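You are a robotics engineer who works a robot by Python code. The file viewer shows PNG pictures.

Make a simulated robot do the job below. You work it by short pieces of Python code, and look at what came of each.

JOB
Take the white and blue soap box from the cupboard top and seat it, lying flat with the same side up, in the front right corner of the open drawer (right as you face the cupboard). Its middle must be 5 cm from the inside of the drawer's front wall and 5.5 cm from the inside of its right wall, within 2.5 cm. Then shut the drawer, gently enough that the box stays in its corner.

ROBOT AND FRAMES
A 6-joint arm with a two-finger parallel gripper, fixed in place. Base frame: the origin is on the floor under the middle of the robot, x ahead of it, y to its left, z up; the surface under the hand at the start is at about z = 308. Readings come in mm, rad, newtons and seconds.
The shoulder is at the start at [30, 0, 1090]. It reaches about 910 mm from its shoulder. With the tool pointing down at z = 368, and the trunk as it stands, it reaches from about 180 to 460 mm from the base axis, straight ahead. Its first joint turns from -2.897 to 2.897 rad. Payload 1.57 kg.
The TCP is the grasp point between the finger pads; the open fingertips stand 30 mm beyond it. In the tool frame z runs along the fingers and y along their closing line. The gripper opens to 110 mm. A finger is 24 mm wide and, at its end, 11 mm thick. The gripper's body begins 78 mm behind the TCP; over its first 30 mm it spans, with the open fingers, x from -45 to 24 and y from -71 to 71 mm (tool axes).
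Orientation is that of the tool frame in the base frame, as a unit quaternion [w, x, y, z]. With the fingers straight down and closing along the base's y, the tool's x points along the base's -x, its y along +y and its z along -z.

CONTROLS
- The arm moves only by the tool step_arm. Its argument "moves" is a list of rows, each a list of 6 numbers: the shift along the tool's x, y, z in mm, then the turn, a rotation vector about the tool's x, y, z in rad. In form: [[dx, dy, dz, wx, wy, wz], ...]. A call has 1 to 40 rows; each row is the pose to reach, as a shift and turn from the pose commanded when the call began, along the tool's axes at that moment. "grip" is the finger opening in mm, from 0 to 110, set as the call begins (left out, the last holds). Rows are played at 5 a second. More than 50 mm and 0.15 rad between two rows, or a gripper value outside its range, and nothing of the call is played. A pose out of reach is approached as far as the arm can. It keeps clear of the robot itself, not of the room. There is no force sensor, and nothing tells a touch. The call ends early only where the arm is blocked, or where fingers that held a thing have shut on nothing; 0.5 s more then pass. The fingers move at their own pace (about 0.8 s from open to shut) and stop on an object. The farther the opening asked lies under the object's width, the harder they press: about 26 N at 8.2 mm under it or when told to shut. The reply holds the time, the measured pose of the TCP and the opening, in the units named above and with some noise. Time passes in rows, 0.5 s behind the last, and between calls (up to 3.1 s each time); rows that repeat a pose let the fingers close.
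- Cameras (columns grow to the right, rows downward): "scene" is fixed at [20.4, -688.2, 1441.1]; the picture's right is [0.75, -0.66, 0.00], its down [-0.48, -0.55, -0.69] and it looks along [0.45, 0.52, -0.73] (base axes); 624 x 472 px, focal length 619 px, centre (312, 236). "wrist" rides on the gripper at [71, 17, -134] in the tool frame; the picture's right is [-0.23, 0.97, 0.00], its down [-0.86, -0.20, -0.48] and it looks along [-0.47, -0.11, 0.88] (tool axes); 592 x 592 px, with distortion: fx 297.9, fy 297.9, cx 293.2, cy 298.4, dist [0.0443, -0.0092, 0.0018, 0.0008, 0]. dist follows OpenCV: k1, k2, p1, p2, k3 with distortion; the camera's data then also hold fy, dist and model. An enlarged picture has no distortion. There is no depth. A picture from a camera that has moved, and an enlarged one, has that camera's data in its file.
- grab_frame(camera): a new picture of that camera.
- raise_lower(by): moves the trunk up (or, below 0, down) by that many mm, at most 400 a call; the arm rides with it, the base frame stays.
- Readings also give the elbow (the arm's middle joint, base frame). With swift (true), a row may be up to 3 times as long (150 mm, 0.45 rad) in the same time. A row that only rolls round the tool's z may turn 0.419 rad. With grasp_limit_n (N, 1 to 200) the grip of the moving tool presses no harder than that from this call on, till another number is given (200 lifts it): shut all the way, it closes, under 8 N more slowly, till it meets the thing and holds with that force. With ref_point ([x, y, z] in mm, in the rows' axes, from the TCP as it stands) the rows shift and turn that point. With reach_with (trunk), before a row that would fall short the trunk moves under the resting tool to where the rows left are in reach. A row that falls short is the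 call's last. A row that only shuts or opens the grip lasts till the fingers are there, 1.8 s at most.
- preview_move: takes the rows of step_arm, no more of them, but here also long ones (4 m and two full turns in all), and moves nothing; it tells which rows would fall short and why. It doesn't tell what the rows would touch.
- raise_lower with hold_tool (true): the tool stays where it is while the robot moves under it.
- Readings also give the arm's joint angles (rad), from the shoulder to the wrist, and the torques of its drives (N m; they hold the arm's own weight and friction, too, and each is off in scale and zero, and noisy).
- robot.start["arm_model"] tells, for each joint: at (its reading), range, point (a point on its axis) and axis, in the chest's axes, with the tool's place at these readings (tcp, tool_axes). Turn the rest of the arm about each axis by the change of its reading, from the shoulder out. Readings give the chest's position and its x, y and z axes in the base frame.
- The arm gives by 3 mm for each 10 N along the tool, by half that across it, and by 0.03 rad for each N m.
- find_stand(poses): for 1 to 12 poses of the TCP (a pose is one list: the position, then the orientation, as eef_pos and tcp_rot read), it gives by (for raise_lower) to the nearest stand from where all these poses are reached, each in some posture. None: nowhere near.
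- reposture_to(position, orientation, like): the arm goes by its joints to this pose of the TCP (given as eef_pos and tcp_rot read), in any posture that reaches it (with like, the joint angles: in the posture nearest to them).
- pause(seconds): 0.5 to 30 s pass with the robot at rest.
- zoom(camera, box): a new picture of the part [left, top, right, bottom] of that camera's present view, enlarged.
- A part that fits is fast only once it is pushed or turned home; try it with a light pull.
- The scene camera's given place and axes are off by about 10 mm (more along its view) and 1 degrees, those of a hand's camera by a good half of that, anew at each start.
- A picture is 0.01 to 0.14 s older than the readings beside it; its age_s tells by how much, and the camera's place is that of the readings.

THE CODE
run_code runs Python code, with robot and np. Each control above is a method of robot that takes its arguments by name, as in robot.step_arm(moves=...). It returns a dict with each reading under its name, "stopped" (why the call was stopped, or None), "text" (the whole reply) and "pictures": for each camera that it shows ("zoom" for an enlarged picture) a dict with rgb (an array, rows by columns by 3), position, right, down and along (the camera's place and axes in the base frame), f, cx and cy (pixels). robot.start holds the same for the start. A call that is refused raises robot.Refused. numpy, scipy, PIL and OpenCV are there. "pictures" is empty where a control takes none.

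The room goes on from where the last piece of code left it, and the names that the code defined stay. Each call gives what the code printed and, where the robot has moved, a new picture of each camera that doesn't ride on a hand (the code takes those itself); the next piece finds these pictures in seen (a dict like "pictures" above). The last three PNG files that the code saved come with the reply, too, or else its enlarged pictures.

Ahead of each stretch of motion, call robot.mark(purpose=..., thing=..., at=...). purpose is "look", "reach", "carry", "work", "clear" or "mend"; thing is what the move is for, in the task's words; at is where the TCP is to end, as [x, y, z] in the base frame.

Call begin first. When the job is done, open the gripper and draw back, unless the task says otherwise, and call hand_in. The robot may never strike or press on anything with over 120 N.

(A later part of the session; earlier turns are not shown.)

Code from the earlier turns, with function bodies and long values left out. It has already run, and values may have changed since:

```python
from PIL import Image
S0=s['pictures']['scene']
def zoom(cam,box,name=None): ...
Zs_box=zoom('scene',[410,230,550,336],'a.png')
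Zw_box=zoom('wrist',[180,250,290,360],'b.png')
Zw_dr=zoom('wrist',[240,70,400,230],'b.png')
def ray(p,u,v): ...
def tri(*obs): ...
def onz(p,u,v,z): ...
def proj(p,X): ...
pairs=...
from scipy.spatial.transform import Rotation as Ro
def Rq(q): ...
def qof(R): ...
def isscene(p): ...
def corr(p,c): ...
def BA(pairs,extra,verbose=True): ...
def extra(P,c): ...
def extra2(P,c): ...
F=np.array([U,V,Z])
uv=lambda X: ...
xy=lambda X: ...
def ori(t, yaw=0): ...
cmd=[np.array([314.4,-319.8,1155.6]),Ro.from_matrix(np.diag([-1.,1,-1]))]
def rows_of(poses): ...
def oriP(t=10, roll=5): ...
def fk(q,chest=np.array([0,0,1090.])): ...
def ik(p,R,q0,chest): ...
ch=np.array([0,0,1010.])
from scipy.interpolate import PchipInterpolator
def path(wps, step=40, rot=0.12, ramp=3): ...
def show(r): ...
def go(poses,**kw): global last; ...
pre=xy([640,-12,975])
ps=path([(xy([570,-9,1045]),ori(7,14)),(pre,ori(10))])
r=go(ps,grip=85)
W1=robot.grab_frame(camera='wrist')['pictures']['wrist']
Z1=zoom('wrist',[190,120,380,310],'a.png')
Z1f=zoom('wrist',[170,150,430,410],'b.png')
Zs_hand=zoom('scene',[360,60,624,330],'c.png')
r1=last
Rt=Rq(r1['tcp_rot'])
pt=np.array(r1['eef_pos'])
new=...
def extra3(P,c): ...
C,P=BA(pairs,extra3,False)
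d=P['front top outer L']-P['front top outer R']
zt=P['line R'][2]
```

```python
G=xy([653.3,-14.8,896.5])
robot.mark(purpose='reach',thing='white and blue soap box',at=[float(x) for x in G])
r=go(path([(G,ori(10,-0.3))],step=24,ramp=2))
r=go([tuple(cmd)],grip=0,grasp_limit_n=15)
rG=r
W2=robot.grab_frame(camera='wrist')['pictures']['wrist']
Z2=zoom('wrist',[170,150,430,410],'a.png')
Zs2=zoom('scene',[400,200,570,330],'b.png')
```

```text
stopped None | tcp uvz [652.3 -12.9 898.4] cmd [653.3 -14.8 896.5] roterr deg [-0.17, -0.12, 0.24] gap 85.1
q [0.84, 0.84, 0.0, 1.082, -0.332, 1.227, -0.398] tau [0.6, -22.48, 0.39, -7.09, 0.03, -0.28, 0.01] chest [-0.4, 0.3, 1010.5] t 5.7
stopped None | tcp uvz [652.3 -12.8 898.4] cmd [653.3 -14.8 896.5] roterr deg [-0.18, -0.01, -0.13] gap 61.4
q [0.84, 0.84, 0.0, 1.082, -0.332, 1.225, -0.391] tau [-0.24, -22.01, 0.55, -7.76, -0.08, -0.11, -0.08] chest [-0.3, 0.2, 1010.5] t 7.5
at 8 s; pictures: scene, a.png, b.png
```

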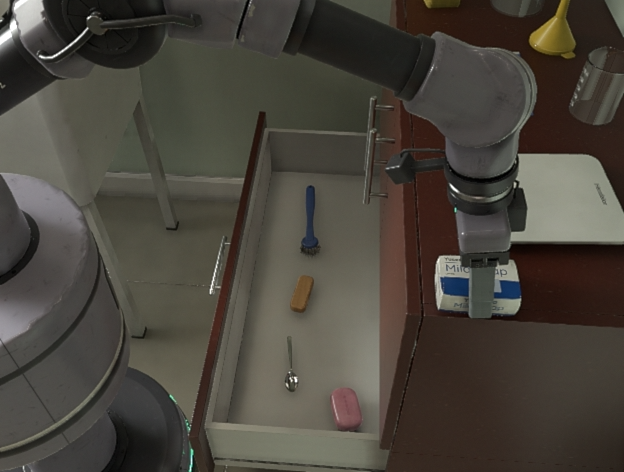

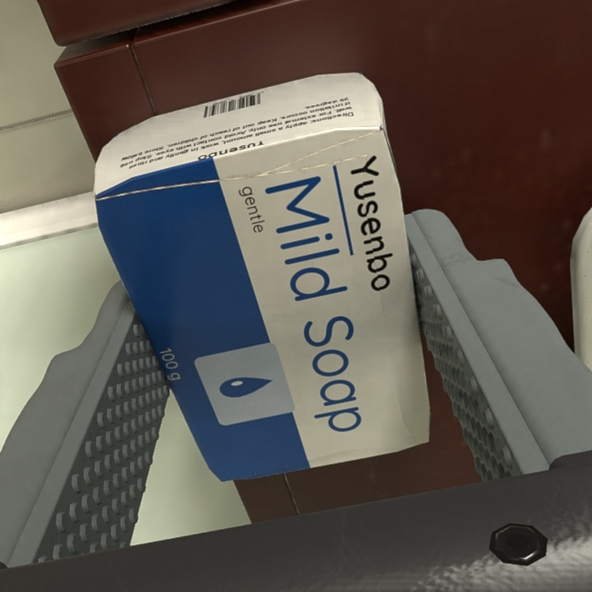

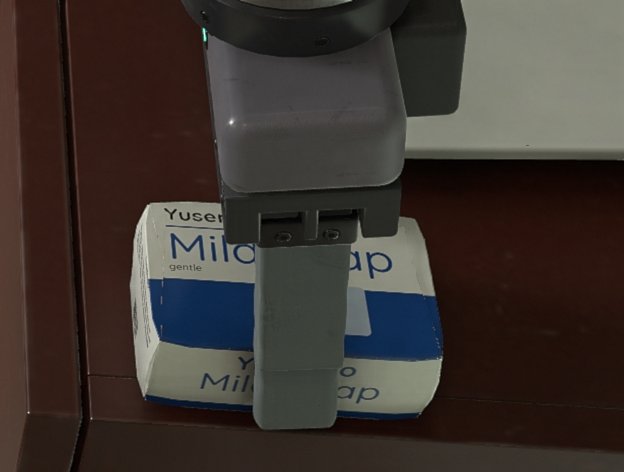

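```python
RG=Rq(rG['tcp_rot']);pG=np.array(rG['eef_pos'])
def onplane(p,u,v,X,n):
    o,d=ray(p,u,v);return o+d*((X-o)@n)/(d@n)
for px in[(228,243),(397,235)]:
    print('body corner',RG.inv().apply(onplane(corr(Zs2,C),*px,pG+RG.apply([0,0,-78]),RG.apply([0,0,1]))-pG))
cs=np.array([onz(corr(Z2,C),*px,893.4) for px in[(382,129),(429,441),(220,481),(96,200)]])
print([uv(c) for c in cs]);bc=cs.mean(0);bc[2]=876.7
boxT=RG.inv().apply(bc-pG);print('box centre',uv(bc),'in tool',boxT)
RP=oriP(10,5)
ps=path([(xy([640,-13,945]),ori(10,-2)),(xy([560,5,965]),ori(10,-18)),(xy([465,35,915]),ori(10,-40)),(xy([410,68,740]),ori(10,-72)),(xy([372,88,520]),RP)],step=44)
print(len(ps))
q=np.array(last['joint angles'])
for p,R in ps:
    q,e=ik(p,R,q,ch);print(uv(p),np.round(q,2).tolist(),round(e,4))
robot.mark(purpose='carry',thing='white and blue soap box',at=[float(x) for x in xy([352,60,348])])
r=go(ps)
r3=r
W3=robot.grab_frame(camera='wrist')['pictures']['wrist']
Image.fromarray(W3['rgb']).resize((1184,1184),Image.LANCZOS).save('w.png')
Z3=zoom('wrist',[170,150,430,410],'a.png')
Zs3=zoom('scene',[170,270,400,472],'b.png')
```

```text
body corner [ 21.5 -55.6 -78. ]
body corner [-23.6 -55.6 -78. ]
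[array([612.3,  13.7, 893.4]), array([697.9,  13.5, 893.4]), array([697.9, -42.8, 893.4]), array([612.5, -41.8, 893.4])]
box centre [655.2 -14.4 876.7] in tool [ 1.  -1.5 21.9]
20
[652.1 -14.7 907.2] [0.84, 0.83, -0.0, 1.07, -0.34, 1.26, -0.41] 0.0
[647.8 -14.2 928.4] [0.84, 0.8, -0.0, 1.06, -0.36, 1.3, -0.41] 0.0
[628.5 -10.9 952. ] [0.83, 0.71, 0.0, 1.15, -0.37, 1.31, -0.35] 0.0
[594.6  -3.5 961.5] [0.81, 0.59, 0.0, 1.33, -0.37, 1.24, -0.17] 0.0
[562.6   4.3 965. ] [0.79, 0.49, -0.0, 1.48, -0.38, 1.18, 0.0] 0.0
[530.   13.2 959.3] [0.76, 0.41, 0.0, 1.63, -0.39, 1.11, 0.19] 0.0
[497.8  22.9 943.3] [0.73, 0.35, -0.0, 1.78, -0.4, 1.02, 0.4] 0.0
[471.6  32.1 922.3] [0.69, 0.32, -0.0, 1.9, -0.41, 0.93, 0.61] 0.0
[454.9  40.  899.3] [0.66, 0.33, -0.0, 1.97, -0.43, 0.86, 0.81] 0.0
[442.4  47.2 869.9] [0.63, 0.37, -0.0, 2.03, -0.44, 0.78, 1.02] 0.0
[431.8  53.9 834.8] [0.61, 0.43, -0.0, 2.08, -0.46, 0.68, 1.24] 0.0
[422.1  60.5 794.5] [0.58, 0.51, -0.0, 2.11, -0.5, 0.58, 1.49] 0.0
[412.9  66.4 752.8] [0.56, 0.62, -0.0, 2.12, -0.56, 0.48, 1.73] 0.0
[403.6  71.6 710.9] [0.54, 0.73, -0.0, 2.11, -0.64, 0.4, 1.97] 0.0
[394.9  76.3 668.9] [0.52, 0.85, -0.0, 2.09, -0.72, 0.34, 2.18] 0.0
[387.2  80.5 626.6] [0.51, 0.97, -0.0, 2.04, -0.79, 0.3, 2.35] 0.0
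[380.4  84.  584.1] [0.5, 1.09, -0.0, 1.97, -0.82, 0.27, 2.46] 0.0
[375.9  86.2 552.1] [0.5, 1.19, -0.0, 1.9, -0.81, 0.26, 2.49] 0.0
[373.2  87.4 530.7] [0.5, 1.25, -0.0, 1.85, -0.79, 0.26, 2.5] 0.0
[372.  88. 520.] [0.5, 1.28, -0.0, 1.83, -0.77, 0.26, 2.49] 0.0
stopped None | tcp uvz [372.6  87.7 522. ] cmd [372.  88. 520.] roterr deg [-0.19, 0.11, -0.14] gap 61.2
q [0.497, 1.276, 0.0, 1.829, -0.764, 0.257, 2.484] tau [0.03, -19.6, 0.41, -1.41, 0.19, 0.08, -0.25] chest [-0.3, 0.3, 1010.5] t 12.0
at 12 s; pictures: scene, w.png, a.png, b.png
```

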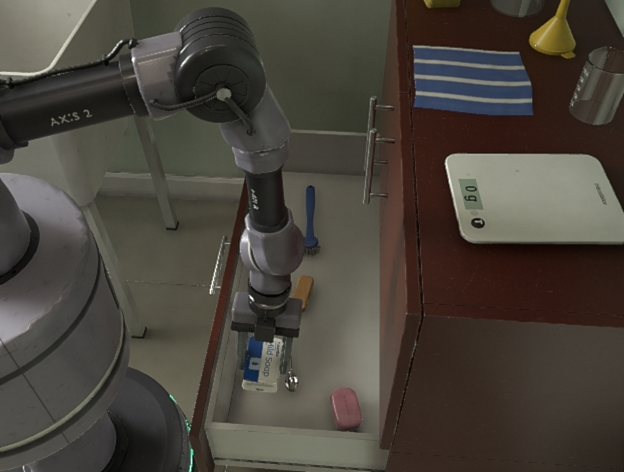

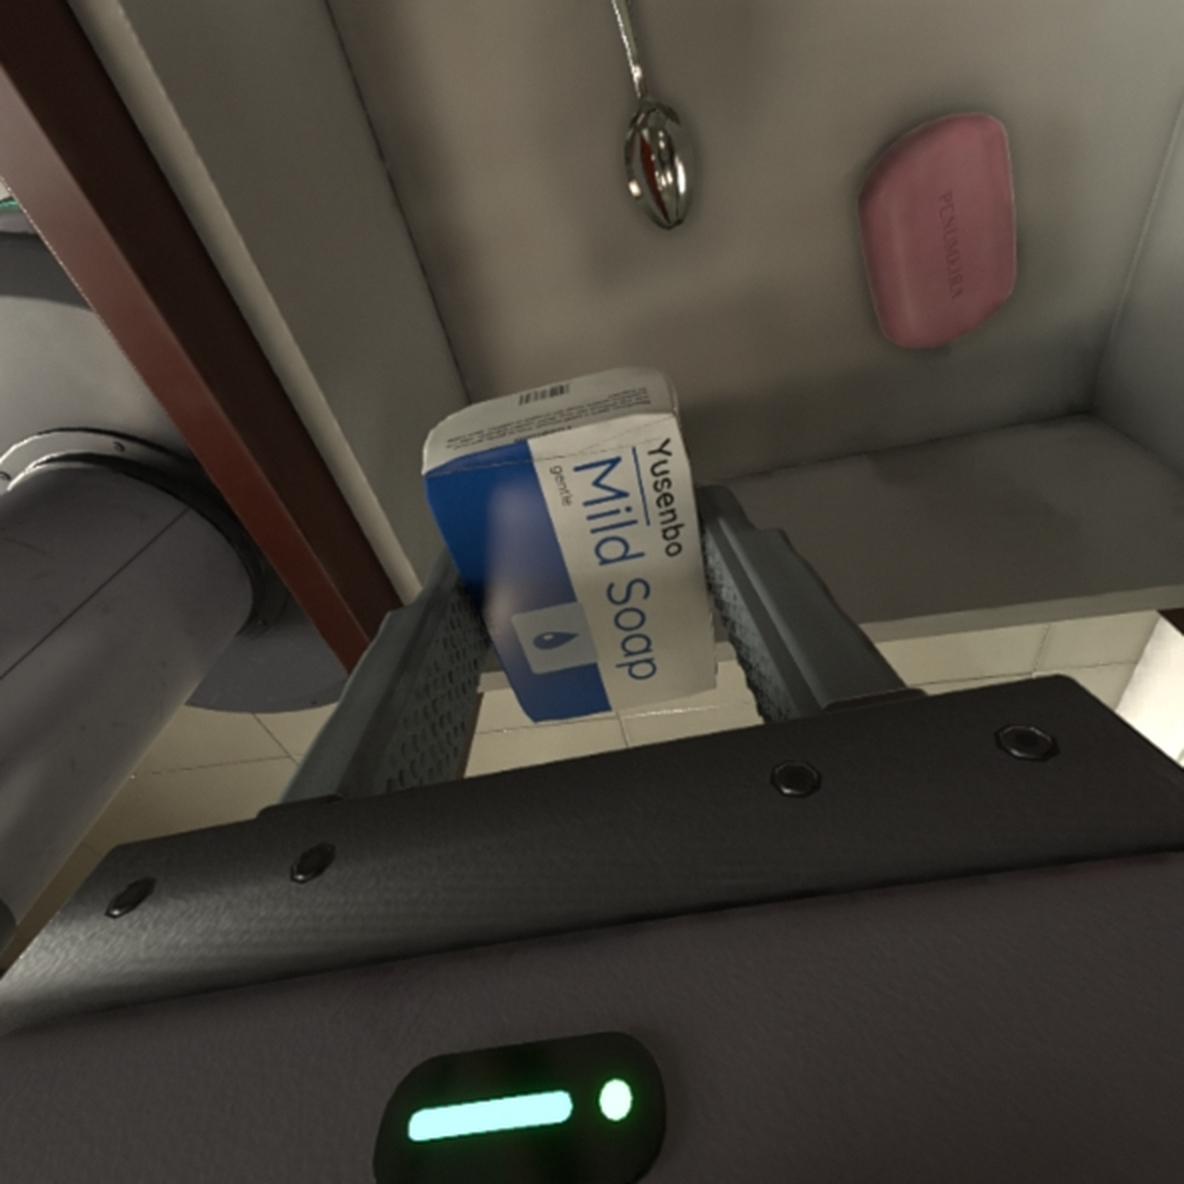

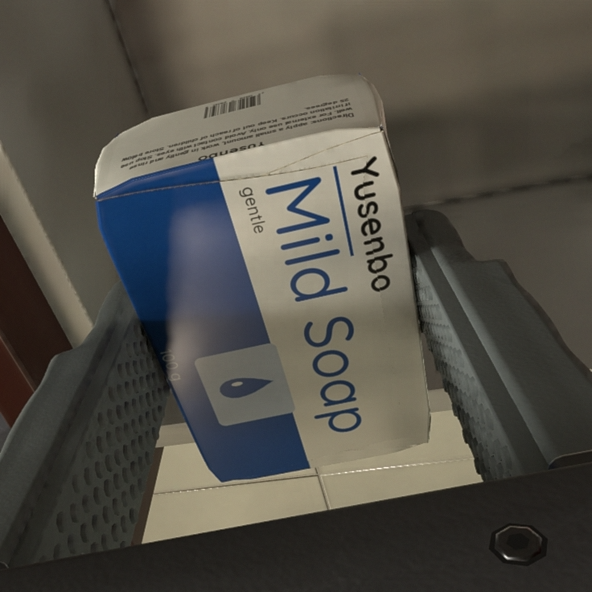

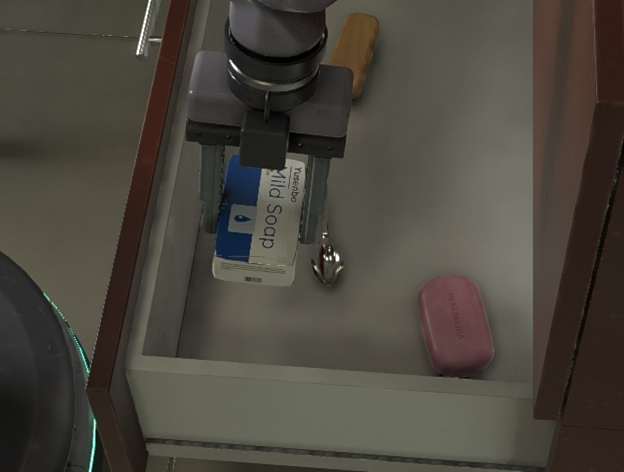

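```python
Z3a=zoom('wrist',[0,0,300,300],'a.png')
Z3b=zoom('wrist',[290,30,592,332],'b.png')
Zs3b=zoom('scene',[270,360,380,443],'c.png')
w3=corr(W3,C)
for nm,px,z in[('floor front',(385,165),307),('floor front',(468,398),307),('floor right',(720,478),307),('floor right',(1090,413),307),('top right',(870,625),446.3),('top right',(1170,586),446.3),('top front',(418,582),446.3),('top front',(130,0),446.3),('panel in',(372,640),479),('panel in',(0,65),479),('panel out',(349,672),479),('spoon tip',(672,228),315)]:
    print(nm,uv(onz(w3,px[0]/2,px[1]/2,z)))
```

```text
floor front [289.6 180.5 307. ]
floor front [288.4  73.6 307. ]
floor right [421.5  -5.8 307. ]
floor right [615.6  -8.6 307. ]
top right [464.1  -7.9 446.3]
top right [567.6  -7.5 446.3]
top front [287.   50.7 446.3]
top front [291.6 219.9 446.3]
panel in [278.2  50.9 479. ]
panel in [277.8 210.8 479. ]
panel out [261.6  36.9 479. ]
spoon tip [410.7 129.8 315. ]
at 12 s; pictures: a.png, b.png, c.png
```

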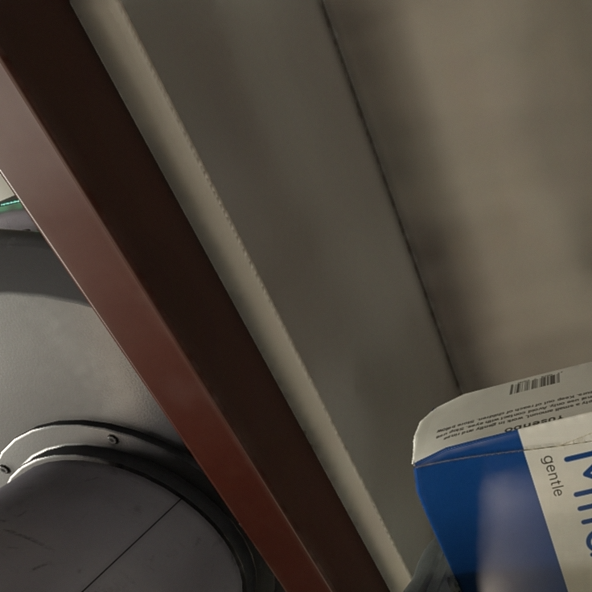

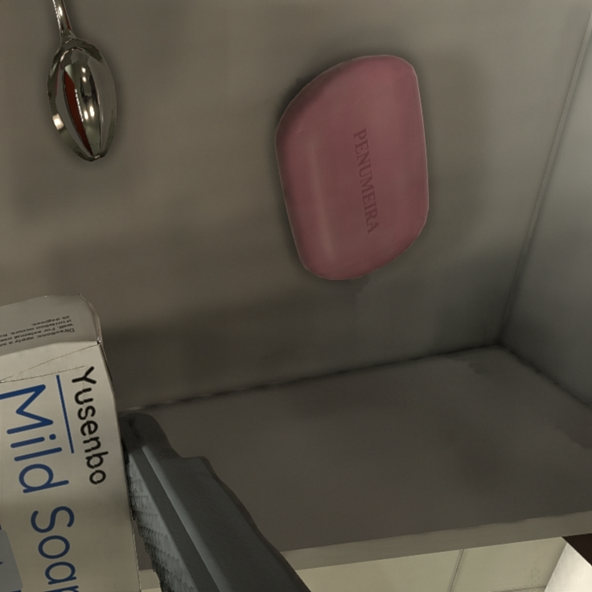

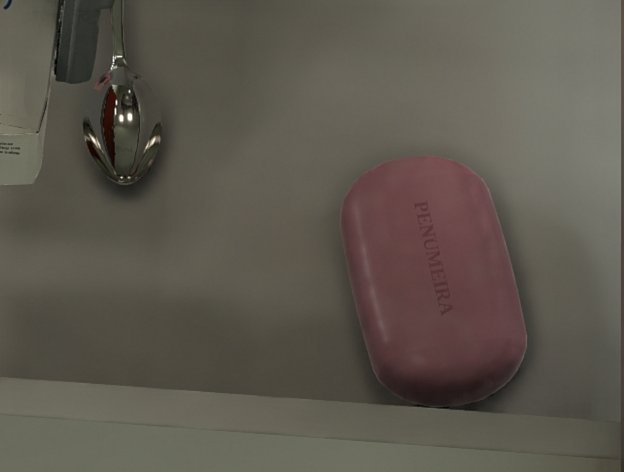

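```python
pairs['spoon tip']=((Zs3b,125,183),(Zw_dr,359,401),(Z3b,92,160))
pairs['pink c']=((Zs3b,432,259),(Zw_dr,255,501),(Z3b,365,185))
pairs['pink A']=((Zs3b,441,316),(Z3b,370,235))
def extra4(P,c):
    r=extra3(P,c)
    a=P['dr inner top FR'];v=P['dr inner top FL']-a;v[2]=0;v/=np.linalg.norm(v);u=np.array([v[1],-v[0],0])
    zf=P['dr floor FL'][2];zt=a[2];zp=P['front top inner R'][2]
    A=corr(Z3a,c);B=corr(Z3b,c)
    for px,z in[((324,3),zf),((459,388),zf),((410,573),zt),((230,225),zt)]: r.append((onz(A,*px,z)-a)@u/1.0)
    for px in[(388,590),(70,3)]: r.append((onz(A,*px,zt)-P['front top inner R'])@u/1.0)
    for px in[(332,590),(0,60)]: r.append((onz(A,*px,zp)-P['front top inner R'])@u/1.0)
    for px,z in[((140,407),zf),((497,344),zf),((285,551),zt),((588,510),zt)]: r.append((onz(B,*px,z)-a)@v/1.0)
    return r
C,P=BA(pairs,extra4,False);print(np.round(C,2).tolist());print(np.array(extra4(P,C)))
d=P['front top outer L']-P['front top outer R'];print('len',np.linalg.norm(d),'ang',np.degrees(np.arctan2(d[1],d[0])))
for k in P: print(k,uv(P[k]))
cor=uv(P['dr inner top FR']);zf=P['dr floor FL'][2]
for roll in(0,3,4,5):
    RP=oriP(10,roll)
    tgt=np.array([cor[0]+57,cor[1]+58,zf+16.7+28*np.sin(np.radians(roll))])
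    tcp=xy(tgt)-RP.apply(boxT)
    pts=[[x,-58,z] for x in(-24,24) for z in(-78,-100,-125)]
    print(roll,uv(tcp),[ (uv(tcp+RP.apply(p))-cor)[[0,2]] for p in pts])
```

```text
[-5.92, -5.44, -9.31, -0.7, -0.17, -0.45, -1.95, 0.14, 0.78, 0.16, 0.2, 0.23]
[ 0.1  0.   0.  -0.  -0.  -0.  -0.  -0.1 -0.   0.5  0.3 -0.   1.5 -0.2
 -1.3  1.1  0.5 -0.1  1.2  0.2 -0.2 -1.2 -0.3  0.5  0.2 -0.2  0.2 -0.8
  0.1  0.3]
len 893.4606472668423 ang 45.149714114662245
box top TL [612.8  14.3 892.7]
box top TR [698.9  14.1 893.6]
box top BL [612.8 -42.3 892.2]
line L [617.2   4.1 893.9]
line R [637.2   4.1 893.6]
drop sq TL [655.3 -17.6 894. ]
box bot BL [612.8 -42.5 861.4]
cup corner [594.6 -49.5 859.9]
cup seam [594.6 -32.  860.2]
dr inner top FR [289.2  -4.2 448.3]
front top outer R [261.  -47.  479.8]
front top inner R [276.7 -47.2 479.8]
spoon end [392.3 267.2 313.5]
spoon tip [411.1 132.3 317.5]
pink c [522.3 100.4 339. ]
front top outer L [261.9 846.5 479.8]
front top inner L [277.7 845.9 479.8]
dr inner top FL [290.7 806.2 448.2]
dr floor FL [290.8 806.2 307.8]
handle R [221.7 320.2 377.3]
handle L [221.7 487.2 378.7]
foot1 [-34.5 434.6   0.3]
foot2 [-33.2 845.5   0.1]
foot2b [-67.9 845.9   0. ]
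door top outer R [574.7 -47.4 859.4]
box top BR [699.  -42.9 893.5]
pink A [526.4  79.2 340.3]
0 [347.7  56.6 346.2] [array([  0.5, -21. ]), array([0.5, 0.6]), array([ 0.5, 25.2]), array([  0.5, -29.4]), array([ 0.5, -7.7]), array([ 0.5, 16.9])]
3 [348.8  56.6 347.6] [array([  5.9, -16.8]), array([7. , 4.9]), array([ 8.3, 29.5]), array([  5.5, -25.1]), array([ 6.6, -3.5]), array([ 7.9, 21.1])]
4 [349.2  56.6 348. ] [array([  7.8, -15.4]), array([9.3, 6.2]), array([11. , 30.8]), array([  7.2, -23.7]), array([ 8.7, -2.1]), array([10.4, 22.5])]
5 [349.6  56.6 348.5] [array([  9.6, -14.1]), array([11.5,  7.5]), array([13.6, 32. ]), array([  8.9, -22.4]), array([10.8, -0.8]), array([12.9, 23.7])]
at 12 s; pictures: none, as the robot has not moved
```

```python
RP=oriP(10,5)
tgt=np.array([cor[0]+55.5,cor[1]+57,zf+16.7+2.4])
PL=xy(tgt)-RP.apply(boxT)-np.array([0,0,2.0])
print(uv(PL))
robot.mark(purpose='carry',thing='white and blue soap box',at=[float(x) for x in PL])
mid=PL+xy([7,9,80])
ps=path([(mid,RP),(PL,RP)],step=26,ramp=4)
print([uv(p).round(0).tolist() for p,_ in ps])
r=go(ps);r4=r
W4=robot.grab_frame(camera='wrist')['pictures']['wrist']
Image.fromarray(W4['rgb']).resize((1184,1184),Image.LANCZOS).save('w.png')
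Z4=zoom('wrist',[170,150,430,410],'a.png')
Zs4=zoom('scene',[170,330,358,472],'b.png')
```

```text
[348.1  55.6 346.4]
[[371.0, 86.0, 515.0], [369.0, 83.0, 506.0], [366.0, 79.0, 491.0], [362.0, 74.0, 472.0], [358.0, 68.0, 447.0], [355.0, 64.0, 422.0], [352.0, 60.0, 397.0], [350.0, 58.0, 377.0], [349.0, 57.0, 362.0], [348.0, 56.0, 352.0], [348.0, 56.0, 346.0]]
stopped None | tcp uvz [348.1  56.3 348.6] cmd [348.1  55.6 346.4] roterr deg [-0.07, -0.18, 0.03] gap 61.2
q [0.562, 1.777, 0.0, 1.391, -1.072, 0.208, 2.752] tau [1.38, -16.97, 0.51, -1.5, 0.3, -0.06, -0.29] chest [-0.5, 0.4, 1010.6] t 14.4
at 14 s; pictures: scene, w.png, a.png, b.png
```

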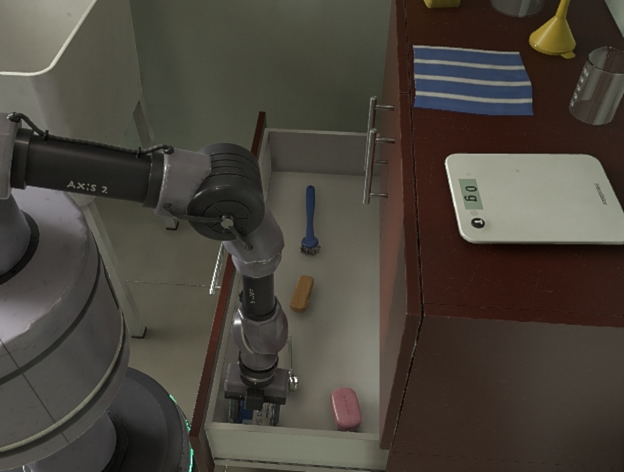

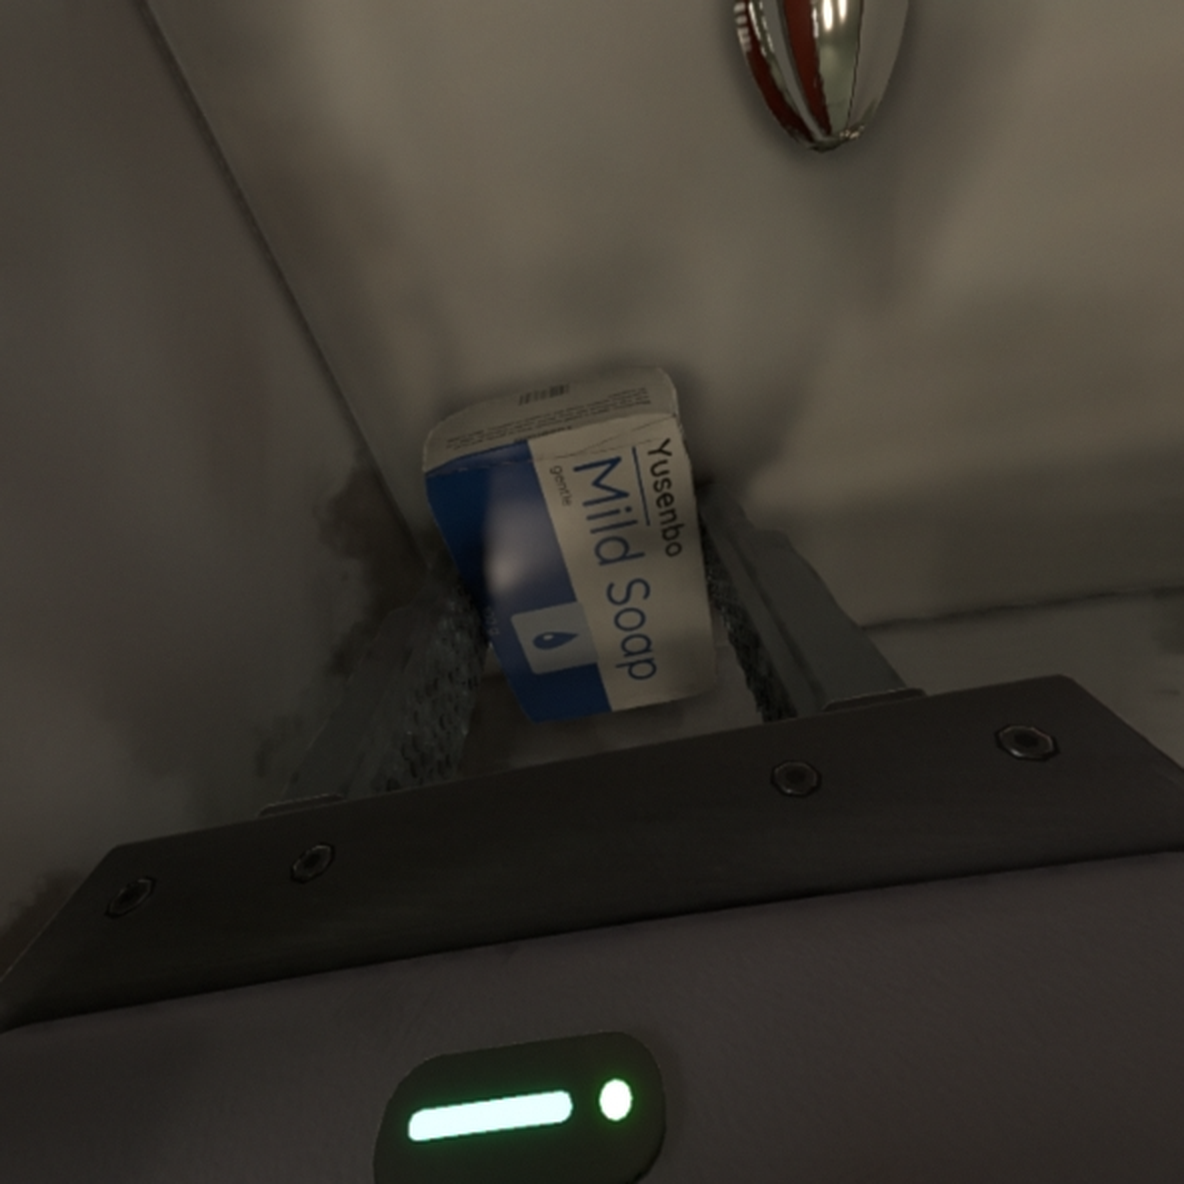

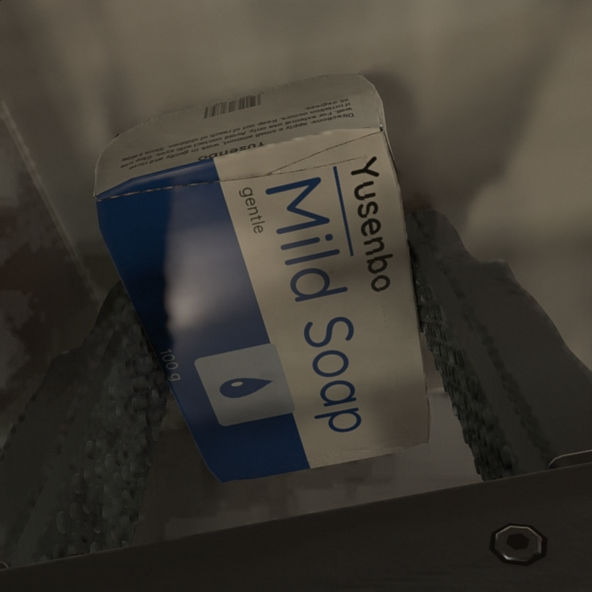

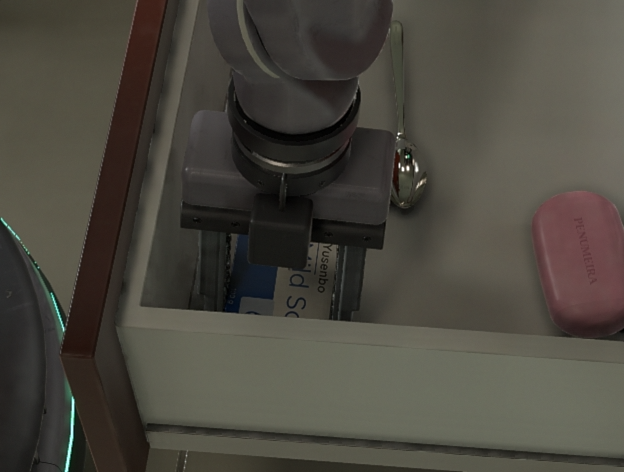

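```python
w3=corr(W3,C);w4=corr(W4,C)
for z in(302,305,308,311):
    print(z,'right',uv(onz(w3,360,239,z))[1].round(1),uv(onz(w4,435,313.5,z))[1].round(1),uv(onz(w4,585,295.5,z))[1].round(1),'front',uv(onz(w3,234,199,z))[0].round(1),uv(onz(w4,147/2,0,z))[0].round(1),uv(onz(w4,170,195,z))[0].round(1))
X,e=tri((corr(Z3b,C),92,160),(w4,411.5,75));print(uv(X),e)
R4=Rq(r4['tcp_rot']);print('box centre',uv(np.array(r4['eef_pos'])+R4.apply(boxT))-[cor[0],cor[1],zf])
# joint path from above the drawer to the front of it
up=(xy([365,85,560]),RP)
qa,_=ik(*up,np.array(r4['joint angles']),ch)
for vv,t in[(230,22),(260,22),(280,25)]:
    fr=(xy([212,vv,540]),ori(t))
    qb,e=ik(*fr,np.array([-0.22,1.32,0,2.35,0.66,-0.9,0.89]),ch)
    print(vv,t,np.round(qa,2).tolist(),np.round(qb,2).tolist(),e)
    for a in np.linspace(0,1,9):
        p,R,pts=fk(qa+(qb-qa)*a,ch);print('  tip',uv(p+R.apply([0,0,30])),'elbow',uv(pts[3]),'wrist',uv(pts[5]))
    print(robot.find_stand(poses=[list(map(float,p))+qof(R) for p,R in[fr,(xy([212,vv,470]),ori(t)),(xy([555,vv,470]),ori(t))]])['text'])
sc=corr(S0,C)
for z in(800,850,900): print('tub rim',uv(onz(sc,50,68,z)),uv(onz(sc,95,0,z)))
```

```text
302 right -7.4 -13.1 -14.3 front 287.2 287.3 286.7
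305 right -5.7 -10.1 -11.3 front 288.2 288.8 288.3
308 right -4.1 -7.1 -8.3 front 289.2 290.4 289.9
311 right -2.4 -4.1 -5.3 front 290.2 292.0 291.5
[410.1 132.1 317. ] [0.2, 0.2]
box centre [55.6 57.7 19.3]
230 22 [0.5, 1.16, 0.0, 1.94, -0.75, 0.26, 2.47] [-0.34, 1.31, -0.0, 2.3, 0.76, -0.83, 0.88] 3.5305135889785133e-07
  tip [362.4  79.8 530.6] elbow [ 337.4  113.2 1113.3] wrist [385.8 127.2 798.4]
  tip [332.9 132.3 519. ] elbow [ 327.7  146.6 1107.4] wrist [355.7 158.  789.9]
  tip [304.8 174.8 510.4] elbow [ 314.3  178.9 1101.4] wrist [323.1 183.6 782.6]
  tip [279.6 206.8 503.8] elbow [ 297.4  209.7 1095.4] wrist [289.  203.9 776.6]
  tip [258.3 228.4 499.1] elbow [ 277.2  238.7 1089.3] wrist [254.  218.9 771.9]
  tip [241.6 240.3 496.5] elbow [ 253.9  265.4 1083.2] wrist [219.  228.7 768.4]
  tip [230.1 243.4 497.1] elbow [ 227.7  289.5 1077.1] wrist [184.8 233.5 766.1]
  tip [224.1 239.3 501.9] elbow [ 198.9  310.7 1071. ] wrist [151.9 233.8 765.1]
  tip [223.2 230.  512.2] elbow [ 168.   328.7 1064.9] wrist [121.  229.9 765.3]
by: 0.0
260 22 [0.5, 1.16, 0.0, 1.94, -0.75, 0.26, 2.47] [-0.39, 1.28, -0.0, 2.23, 0.82, -0.72, 0.8] 8.979517831797823e-07
  tip [362.4  79.8 530.6] elbow [ 337.4  113.2 1113.3] wrist [385.8 127.2 798.4]
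  tip [336.2 134.6 520.6] elbow [ 326.6  148.4 1108.5] wrist [358.  161.4 791.4]
  tip [310.6 180.  512.9] elbow [ 311.8  182.3 1103.6] wrist [327.2 190.7 785.2]
  tip [286.9 215.7 506.9] elbow [ 293.1  214.4 1098.7] wrist [294.1 214.9 779.8]
  tip [266.1 241.6 502.4] elbow [ 270.9  244.3 1093.8] wrist [259.5 234.  775.2]
  tip [248.9 258.  499.8] elbow [ 245.3  271.6 1088.8] wrist [224.1 247.8 771.5]
  tip [235.9 265.7 499.8] elbow [ 216.7  295.9 1083.9] wrist [188.8 256.6 768.6]
  tip [227.3 265.9 503.6] elbow [ 185.4  316.8 1078.9] wrist [154.2 260.5 766.5]
  tip [223.2 260.  512.2] elbow [ 151.8  334.1 1073.9] wrist [121.  259.9 765.3]
by: 0.0
280 25 [0.5, 1.16, 0.0, 1.94, -0.75, 0.26, 2.47] [-0.46, 1.28, 0.0, 2.18, 0.95, -0.72, 0.73] 1.3872435863927588e-06
  tip [362.4  79.8 530.6] elbow [ 337.4  113.2 1113.3] wrist [385.8 127.2 798.4]
  tip [337.8 138.7 520.4] elbow [ 325.6  151.  1108.3] wrist [358.5 165.  791.4]
  tip [313.5 188.1 512.5] elbow [ 309.1  187.2 1103.2] wrist [327.5 197.8 785. ]
  tip [290.7 227.3 506.2] elbow [ 288.3  221.3 1098.1] wrist [293.6 225.2 779.2]
  tip [270.3 256.2 501.6] elbow [ 263.3  252.7 1092.9] wrist [257.6 247.1 774.1]
  tip [253.1 275.  498.9] elbow [ 234.7  281.  1087.8] wrist [220.3 263.4 769.7]
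  tip [239.6 284.4 499.1] elbow [ 202.6  305.6 1082.6] wrist [182.7 274.2 765.9]
  tip [230.2 285.6 503.3] elbow [ 167.7  326.3 1077.4] wrist [145.4 279.6 762.7]
  tip [224.7 280.  512.8] elbow [ 130.5  342.6 1072.2] wrist [109.3 279.9 760.2]
by: 0.0
tub rim [-76.6 515.7 800. ] [-75.  787.3 800. ]
tub rim [-32.8 439.6 850. ] [-31.4 690.3 850. ]
tub rim [ 10.9 363.4 900. ] [ 12.2 593.3 900. ]
at 14 s; pictures: scene
```

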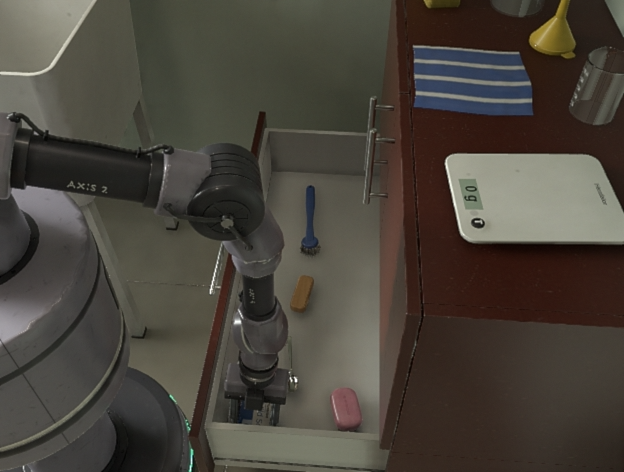

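```python
UP=xy([362,88,580])
robot.mark(purpose='clear',thing='white and blue soap box',at=[float(x) for x in UP])
r=go([tuple(cmd)],grip=72)
Z5=zoom('wrist',[170,150,430,410],'a.png')
if r['finger_gap']>68:
    ps=path([(PL+xy([0,1,36]),RP),(PL+xy([7,12,125]),RP),(UP,RP)],step=36,ramp=3)
    r=go(ps);r6=r
    W6=robot.grab_frame(camera='wrist')['pictures']['wrist']
    Z6=zoom('wrist',[180,130,380,330],'b.png')
    Zs6=zoom('scene',[180,360,328,472],'c.png')
```

```text
stopped None | tcp uvz [348.5  56.9 346.1] cmd [348.1  55.6 346.4] roterr deg [-0.17, -0.13, 0.03] gap 72.0
q [0.562, 1.782, 0.0, 1.388, -1.087, 0.206, 2.772] tau [1.01, -17.84, 0.71, -0.96, -0.03, 0.11, -0.05] chest [-0.3, 0.2, 1010.4] t 15.2
stopped None | tcp uvz [361.3  89.8 580.7] cmd [362.  88. 580.] roterr deg [0.02, 0.04, 0.01] gap 72.0
q [0.485, 1.101, 0.0, 1.983, -0.71, 0.272, 2.429] tau [-0.04, -17.9, 0.33, -1.46, -0.02, 0.14, -0.02] chest [-0.2, 0.2, 1010.5] t 17.6
at 18 s; pictures: scene, a.png, b.png, c.png
```

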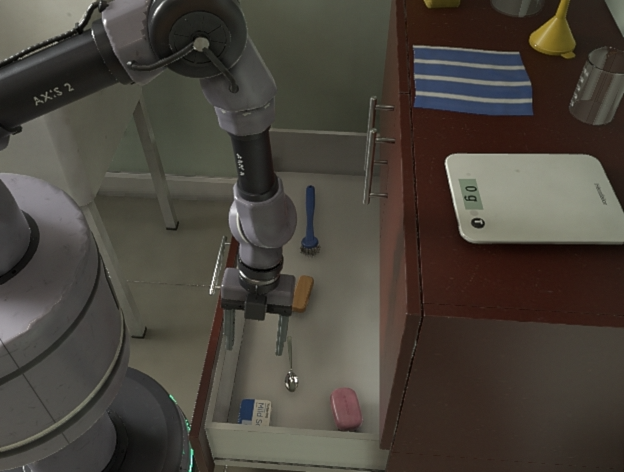

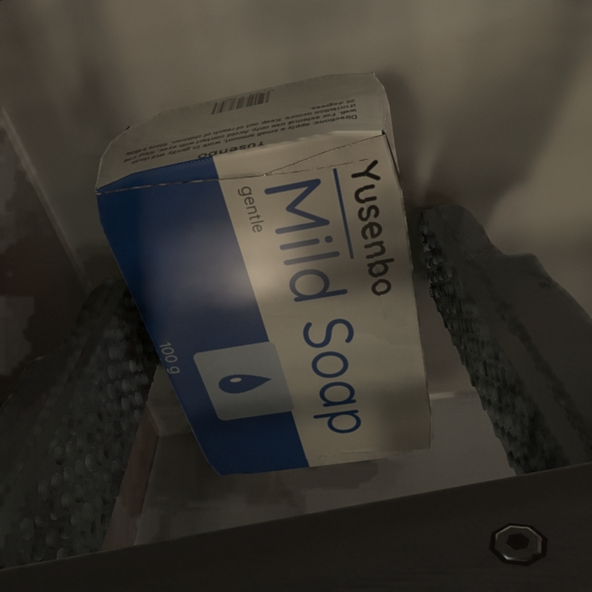

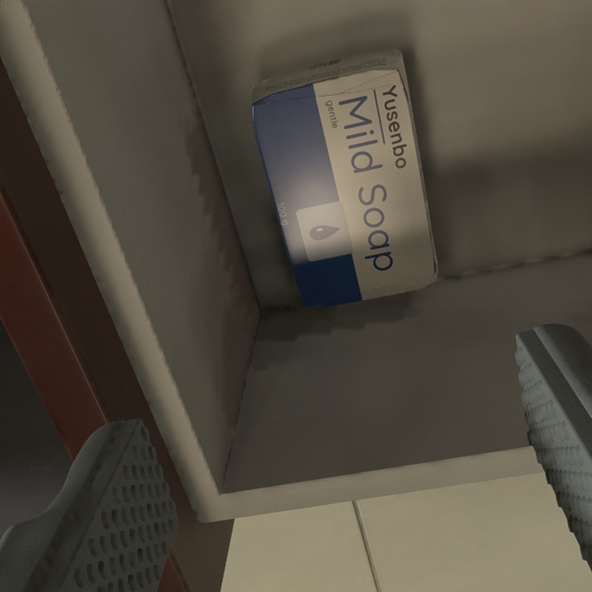

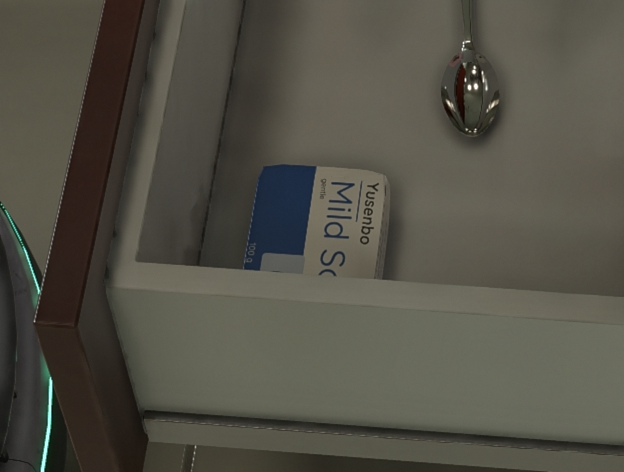

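```python
z6=corr(Z6,C)
cs=np.array([uv(onz(z6,*px,zf+33.4)) for px in[(399,68),(436,281),(305,307),(252,105)]])
c6=uv(onz(z6,260,313,zf));print(cs,c6,uv(onz(z6,221,493,448.3)),'middle from walls',cs.mean(0)-c6)
X,e=tri((z6,375,90),(corr(Zs6,C),362,183));print(uv(X),e)
qa=np.array(r6['joint angles'])
TT=25;VV=270
fr=(xy([205,VV,545]),ori(TT))
qa,_=ik(*cmd,qa,ch)
qb,e=ik(*fr,np.array([-0.22,1.32,0,2.35,0.66,-0.9,0.89]),ch)
jp=[fk(qa+(qb-qa)*a,ch)[:2] for a in np.linspace(0,1,17)[1:]]
print([uv(p+R.apply([0,0,30])).round(0).tolist() for p,R in jp])
print(robot.preview_move(moves=rows_of(jp+[(xy([215,VV,470]),ori(TT)),(xy([553,VV,470]),ori(TT))]))['text'])
q=qb
for u in(205,215,300,400,500,555):
    q,e=ik(xy([u,VV,470]),ori(TT),q,ch);pts=fk(q,ch)[2];print(u,np.round(q,2).tolist(),round(e,4),uv(pts[3]),uv(pts[5]))
```

```text
[[375.4  96.8 341.2]
 [375.8  10.  341.2]
 [317.5   9.6 341.2]
 [318.4  95.9 341.2]] [288.9  -5.2 307.8] [289.9  -4.4 448.3] middle from walls [57.8 58.3 33.4]
[365.3  91.4 342. ] [0.0, 0.0]
[[347.0, 113.0, 544.0], [334.0, 141.0, 538.0], [321.0, 166.0, 533.0], [308.0, 189.0, 528.0], [296.0, 209.0, 523.0], [284.0, 226.0, 519.0], [273.0, 241.0, 516.0], [263.0, 253.0, 513.0], [253.0, 263.0, 510.0], [245.0, 270.0, 508.0], [237.0, 275.0, 507.0], [231.0, 277.0, 507.0], [226.0, 278.0, 507.0], [222.0, 277.0, 509.0], [219.0, 274.0, 513.0], [218.0, 270.0, 518.0]]
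every row is in reach
205 [-0.47, 1.5, 0.0, 2.02, 0.92, -0.76, 0.81] 0.0 [128.  349.1 998.1] [102.3 269.9 690.2]
215 [-0.44, 1.5, 0.0, 2.01, 0.91, -0.76, 0.79] 0.0 [139.7 345.1 998.9] [112.3 269.9 690.2]
300 [-0.17, 1.47, 0.0, 1.91, 0.83, -0.7, 0.53] 0.0 [ 220.5  302.9 1006.6] [197.3 269.9 690.2]
400 [0.05, 1.47, 0.0, 1.7, 0.83, -0.53, 0.18] 0.0 [ 277.6  252.3 1008.1] [297.3 269.9 690.2]
500 [0.2, 1.52, -0.0, 1.4, 1.11, -0.32, -0.39] 0.0 [308.6 211.3 990.9] [397.3 269.9 690.2]
555 [0.26, 1.58, -0.0, 1.16, 1.67, -0.25, -1.07] 0.0 [318.  192.5 969. ] [452.3 269.9 690.2]
at 18 s; pictures: scene
```

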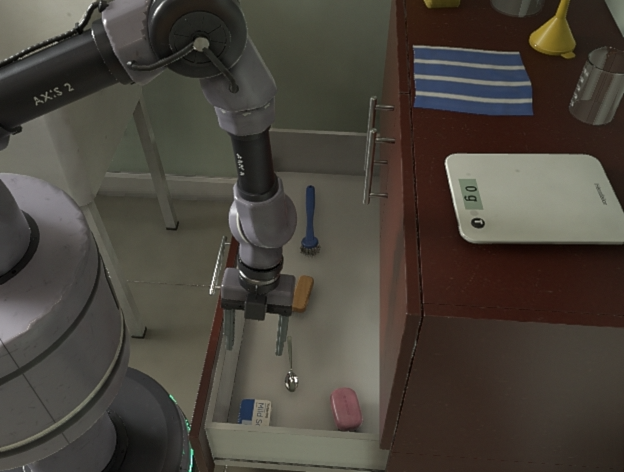

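```python
TT=30;VV=265;ZP=468
qg=np.array([-0.22,1.32,0,2.35,0.66,-0.9,0.89])
qb,e=ik(xy([212,VV-8,552]),ori(22,-10),qg,ch)
ST=(xy([214,VV,ZP]),ori(TT))
qc,e=ik(*ST,qb,ch)
fq=PchipInterpolator([0,0.72,1],np.array([qa,qb,qc]))
tt=np.linspace(0,1,400);PP=[fk(fq(t),ch)[:2] for t in tt]
ds=[max(np.linalg.norm(PP[i+1][0]-PP[i][0])/36,(PP[i][1].inv()*PP[i+1][1]).magnitude()/0.125) for i in range(399)]
S=np.r_[0,np.cumsum(ds)];n=1
while True:
    i=np.arange(n);w=np.minimum(1,np.minimum(i+1,n-i)/4.)
    if w.sum()>=S[-1]:break
    n+=1
ts=np.interp(np.cumsum(w)/w.sum()*S[-1],S,tt)
arc=[fk(fq(t),ch)[:2] for t in ts];arc[-1]=ST
for (p,R),t in zip(arc,ts): print(uv(p+R.apply([0,0,30])),np.round(fq(t),2).tolist())
push=[(xy([u,VV,ZP]),ori(TT)) for u in np.linspace(240,552,12)]
print(robot.preview_move(moves=rows_of(arc+push))['text'])
```

```text
[354.   90.2 549.8] [0.47, 1.1, -0.0, 1.99, -0.68, 0.26, 2.39]
[343.  105.  548.2] [0.44, 1.1, -0.0, 2.01, -0.61, 0.23, 2.32]
[326.2 126.9 546.1] [0.39, 1.1, -0.0, 2.03, -0.51, 0.19, 2.21]
[303.8 155.2 543.5] [0.31, 1.1, -0.0, 2.07, -0.35, 0.12, 2.05]
[283.2 180.1 540.9] [0.23, 1.11, -0.0, 2.1, -0.19, 0.05, 1.88]
[265.5 200.7 538.4] [0.15, 1.11, -0.0, 2.13, -0.03, -0.02, 1.72]
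[251.  217.  535.9] [0.07, 1.12, 0.0, 2.16, 0.13, -0.09, 1.56]
[239.9 229.2 533.5] [-0.01, 1.13, 0.0, 2.18, 0.28, -0.16, 1.4]
[231.8 238.  531.3] [-0.08, 1.14, 0.0, 2.2, 0.42, -0.23, 1.26]
[226.2 244.1 529.5] [-0.15, 1.15, 0.0, 2.21, 0.55, -0.31, 1.13]
[223.  248.2 528.2] [-0.22, 1.16, 0.0, 2.22, 0.68, -0.38, 1.01]
[221.6 250.9 527.1] [-0.29, 1.18, 0.0, 2.23, 0.79, -0.46, 0.91]
[221.8 252.9 526.1] [-0.35, 1.2, 0.0, 2.23, 0.89, -0.54, 0.83]
[223.4 255.6 523.1] [-0.42, 1.24, 0.0, 2.23, 0.96, -0.65, 0.8]
[226.  262.3 494.9] [-0.47, 1.36, 0.0, 2.15, 1.0, -0.75, 0.8]
[227.5 264.9 468.5] [-0.49, 1.45, 0.0, 2.08, 1.02, -0.81, 0.81]
[228.5 265.2 450.9] [-0.5, 1.51, 0.0, 2.03, 1.02, -0.84, 0.81]
[229. 265. 442.] [-0.51, 1.54, 0.0, 2.0, 1.02, -0.85, 0.82]
every row is in reach
at 18 s; pictures: scene
```

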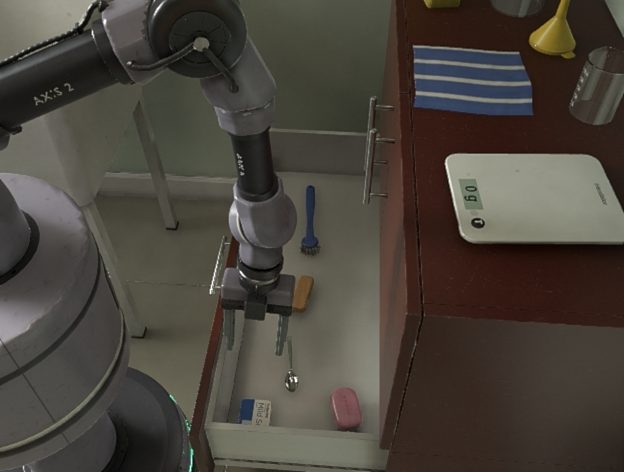

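```python
robot.mark(purpose='reach',thing='drawer',at=[float(x) for x in ST[0]])
r=go(arc,grip=16);r7=r
W7=robot.grab_frame(camera='wrist')['pictures']['wrist']
Image.fromarray(W7['rgb']).resize((1184,1184),Image.LANCZOS).save('w.png')
```

```text
stopped None | tcp uvz [215.  263.5 469.3] cmd [214. 265. 468.] roterr deg [0.0, 0.03, -0.22] gap 16.2
q [-0.501, 1.539, 0.0, 2.007, 1.023, -0.857, 0.82] tau [0.57, -16.44, 0.31, 1.45, 0.16, -0.57, -0.03] chest [-0.3, 0.2, 1010.5] t 21.6
at 22 s; pictures: scene, w.png
```

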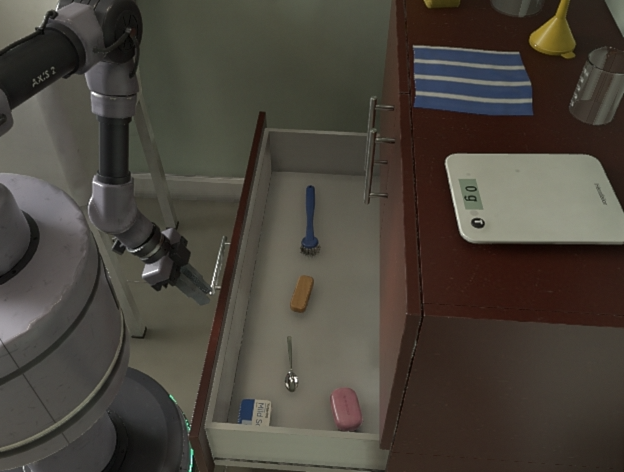

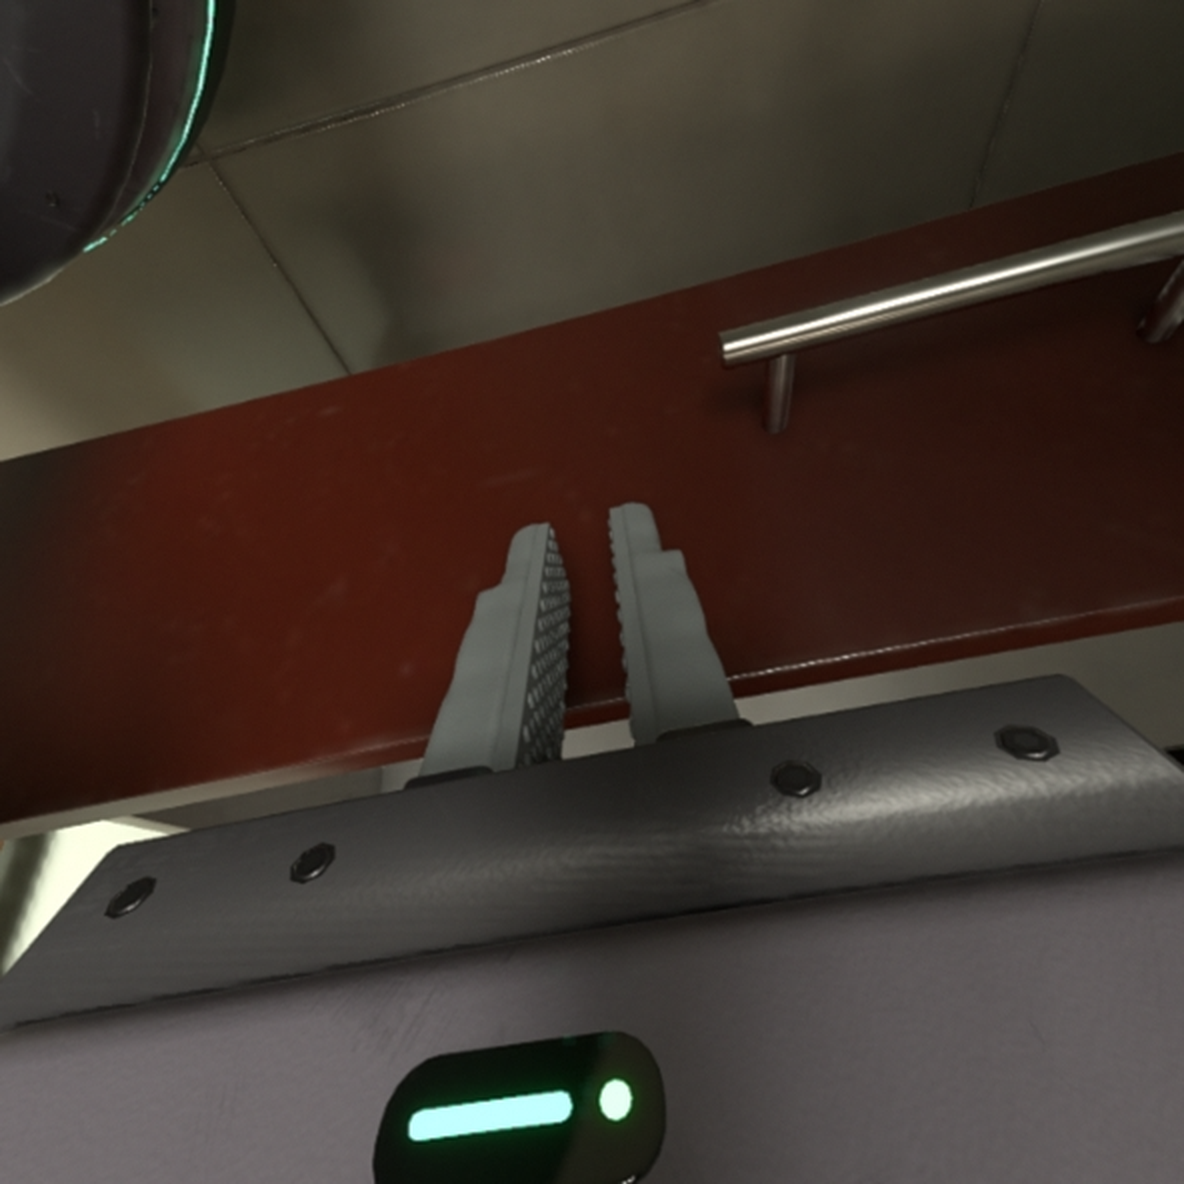

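```python
Zs7=zoom('scene',[330,350,460,472],'a.png')
w=np.array([4,6,6,5,5,6,8,10,12]+[13.5]*17+[12,10,8.5,7,5.5,4,3,2,1.5])
us=214+np.cumsum(w)/w.sum()*(550-214)
print(len(us),us)
robot.mark(purpose='work',thing='drawer',at=[float(x) for x in xy([550,VV,ZP])])
r=go([(xy([u,VV,ZP]),ori(TT)) for u in us]);r8=r
W8=robot.grab_frame(camera='wrist')['pictures']['wrist']
Image.fromarray(W8['rgb']).resize((1184,1184),Image.LANCZOS).save('w.png')
Zs8=zoom('scene',[330,350,460,472],'b.png')
```

```text
35 [217.9 223.7 229.6 234.5 239.3 245.2 253.  262.7 274.4 287.5 300.7 313.8
 327.  340.1 353.3 366.4 379.6 392.7 405.9 419.  432.2 445.3 458.5 471.6
 484.7 497.9 509.6 519.3 527.6 534.4 539.8 543.7 546.6 548.5 550. ]
stopped None | tcp uvz [549.3 265.4 467.7] cmd [550. 265. 468.] roterr deg [0.08, 0.07, -0.09] gap 16.2
q [0.239, 1.583, 0.0, 1.248, 1.15, -0.346, -0.475] tau [0.57, -21.42, 0.58, -3.83, -0.2, -0.64, 0.0] chest [-0.2, 0.2, 1010.5] t 28.8
at 29 s; pictures: scene, a.png, w.png, b.png
```

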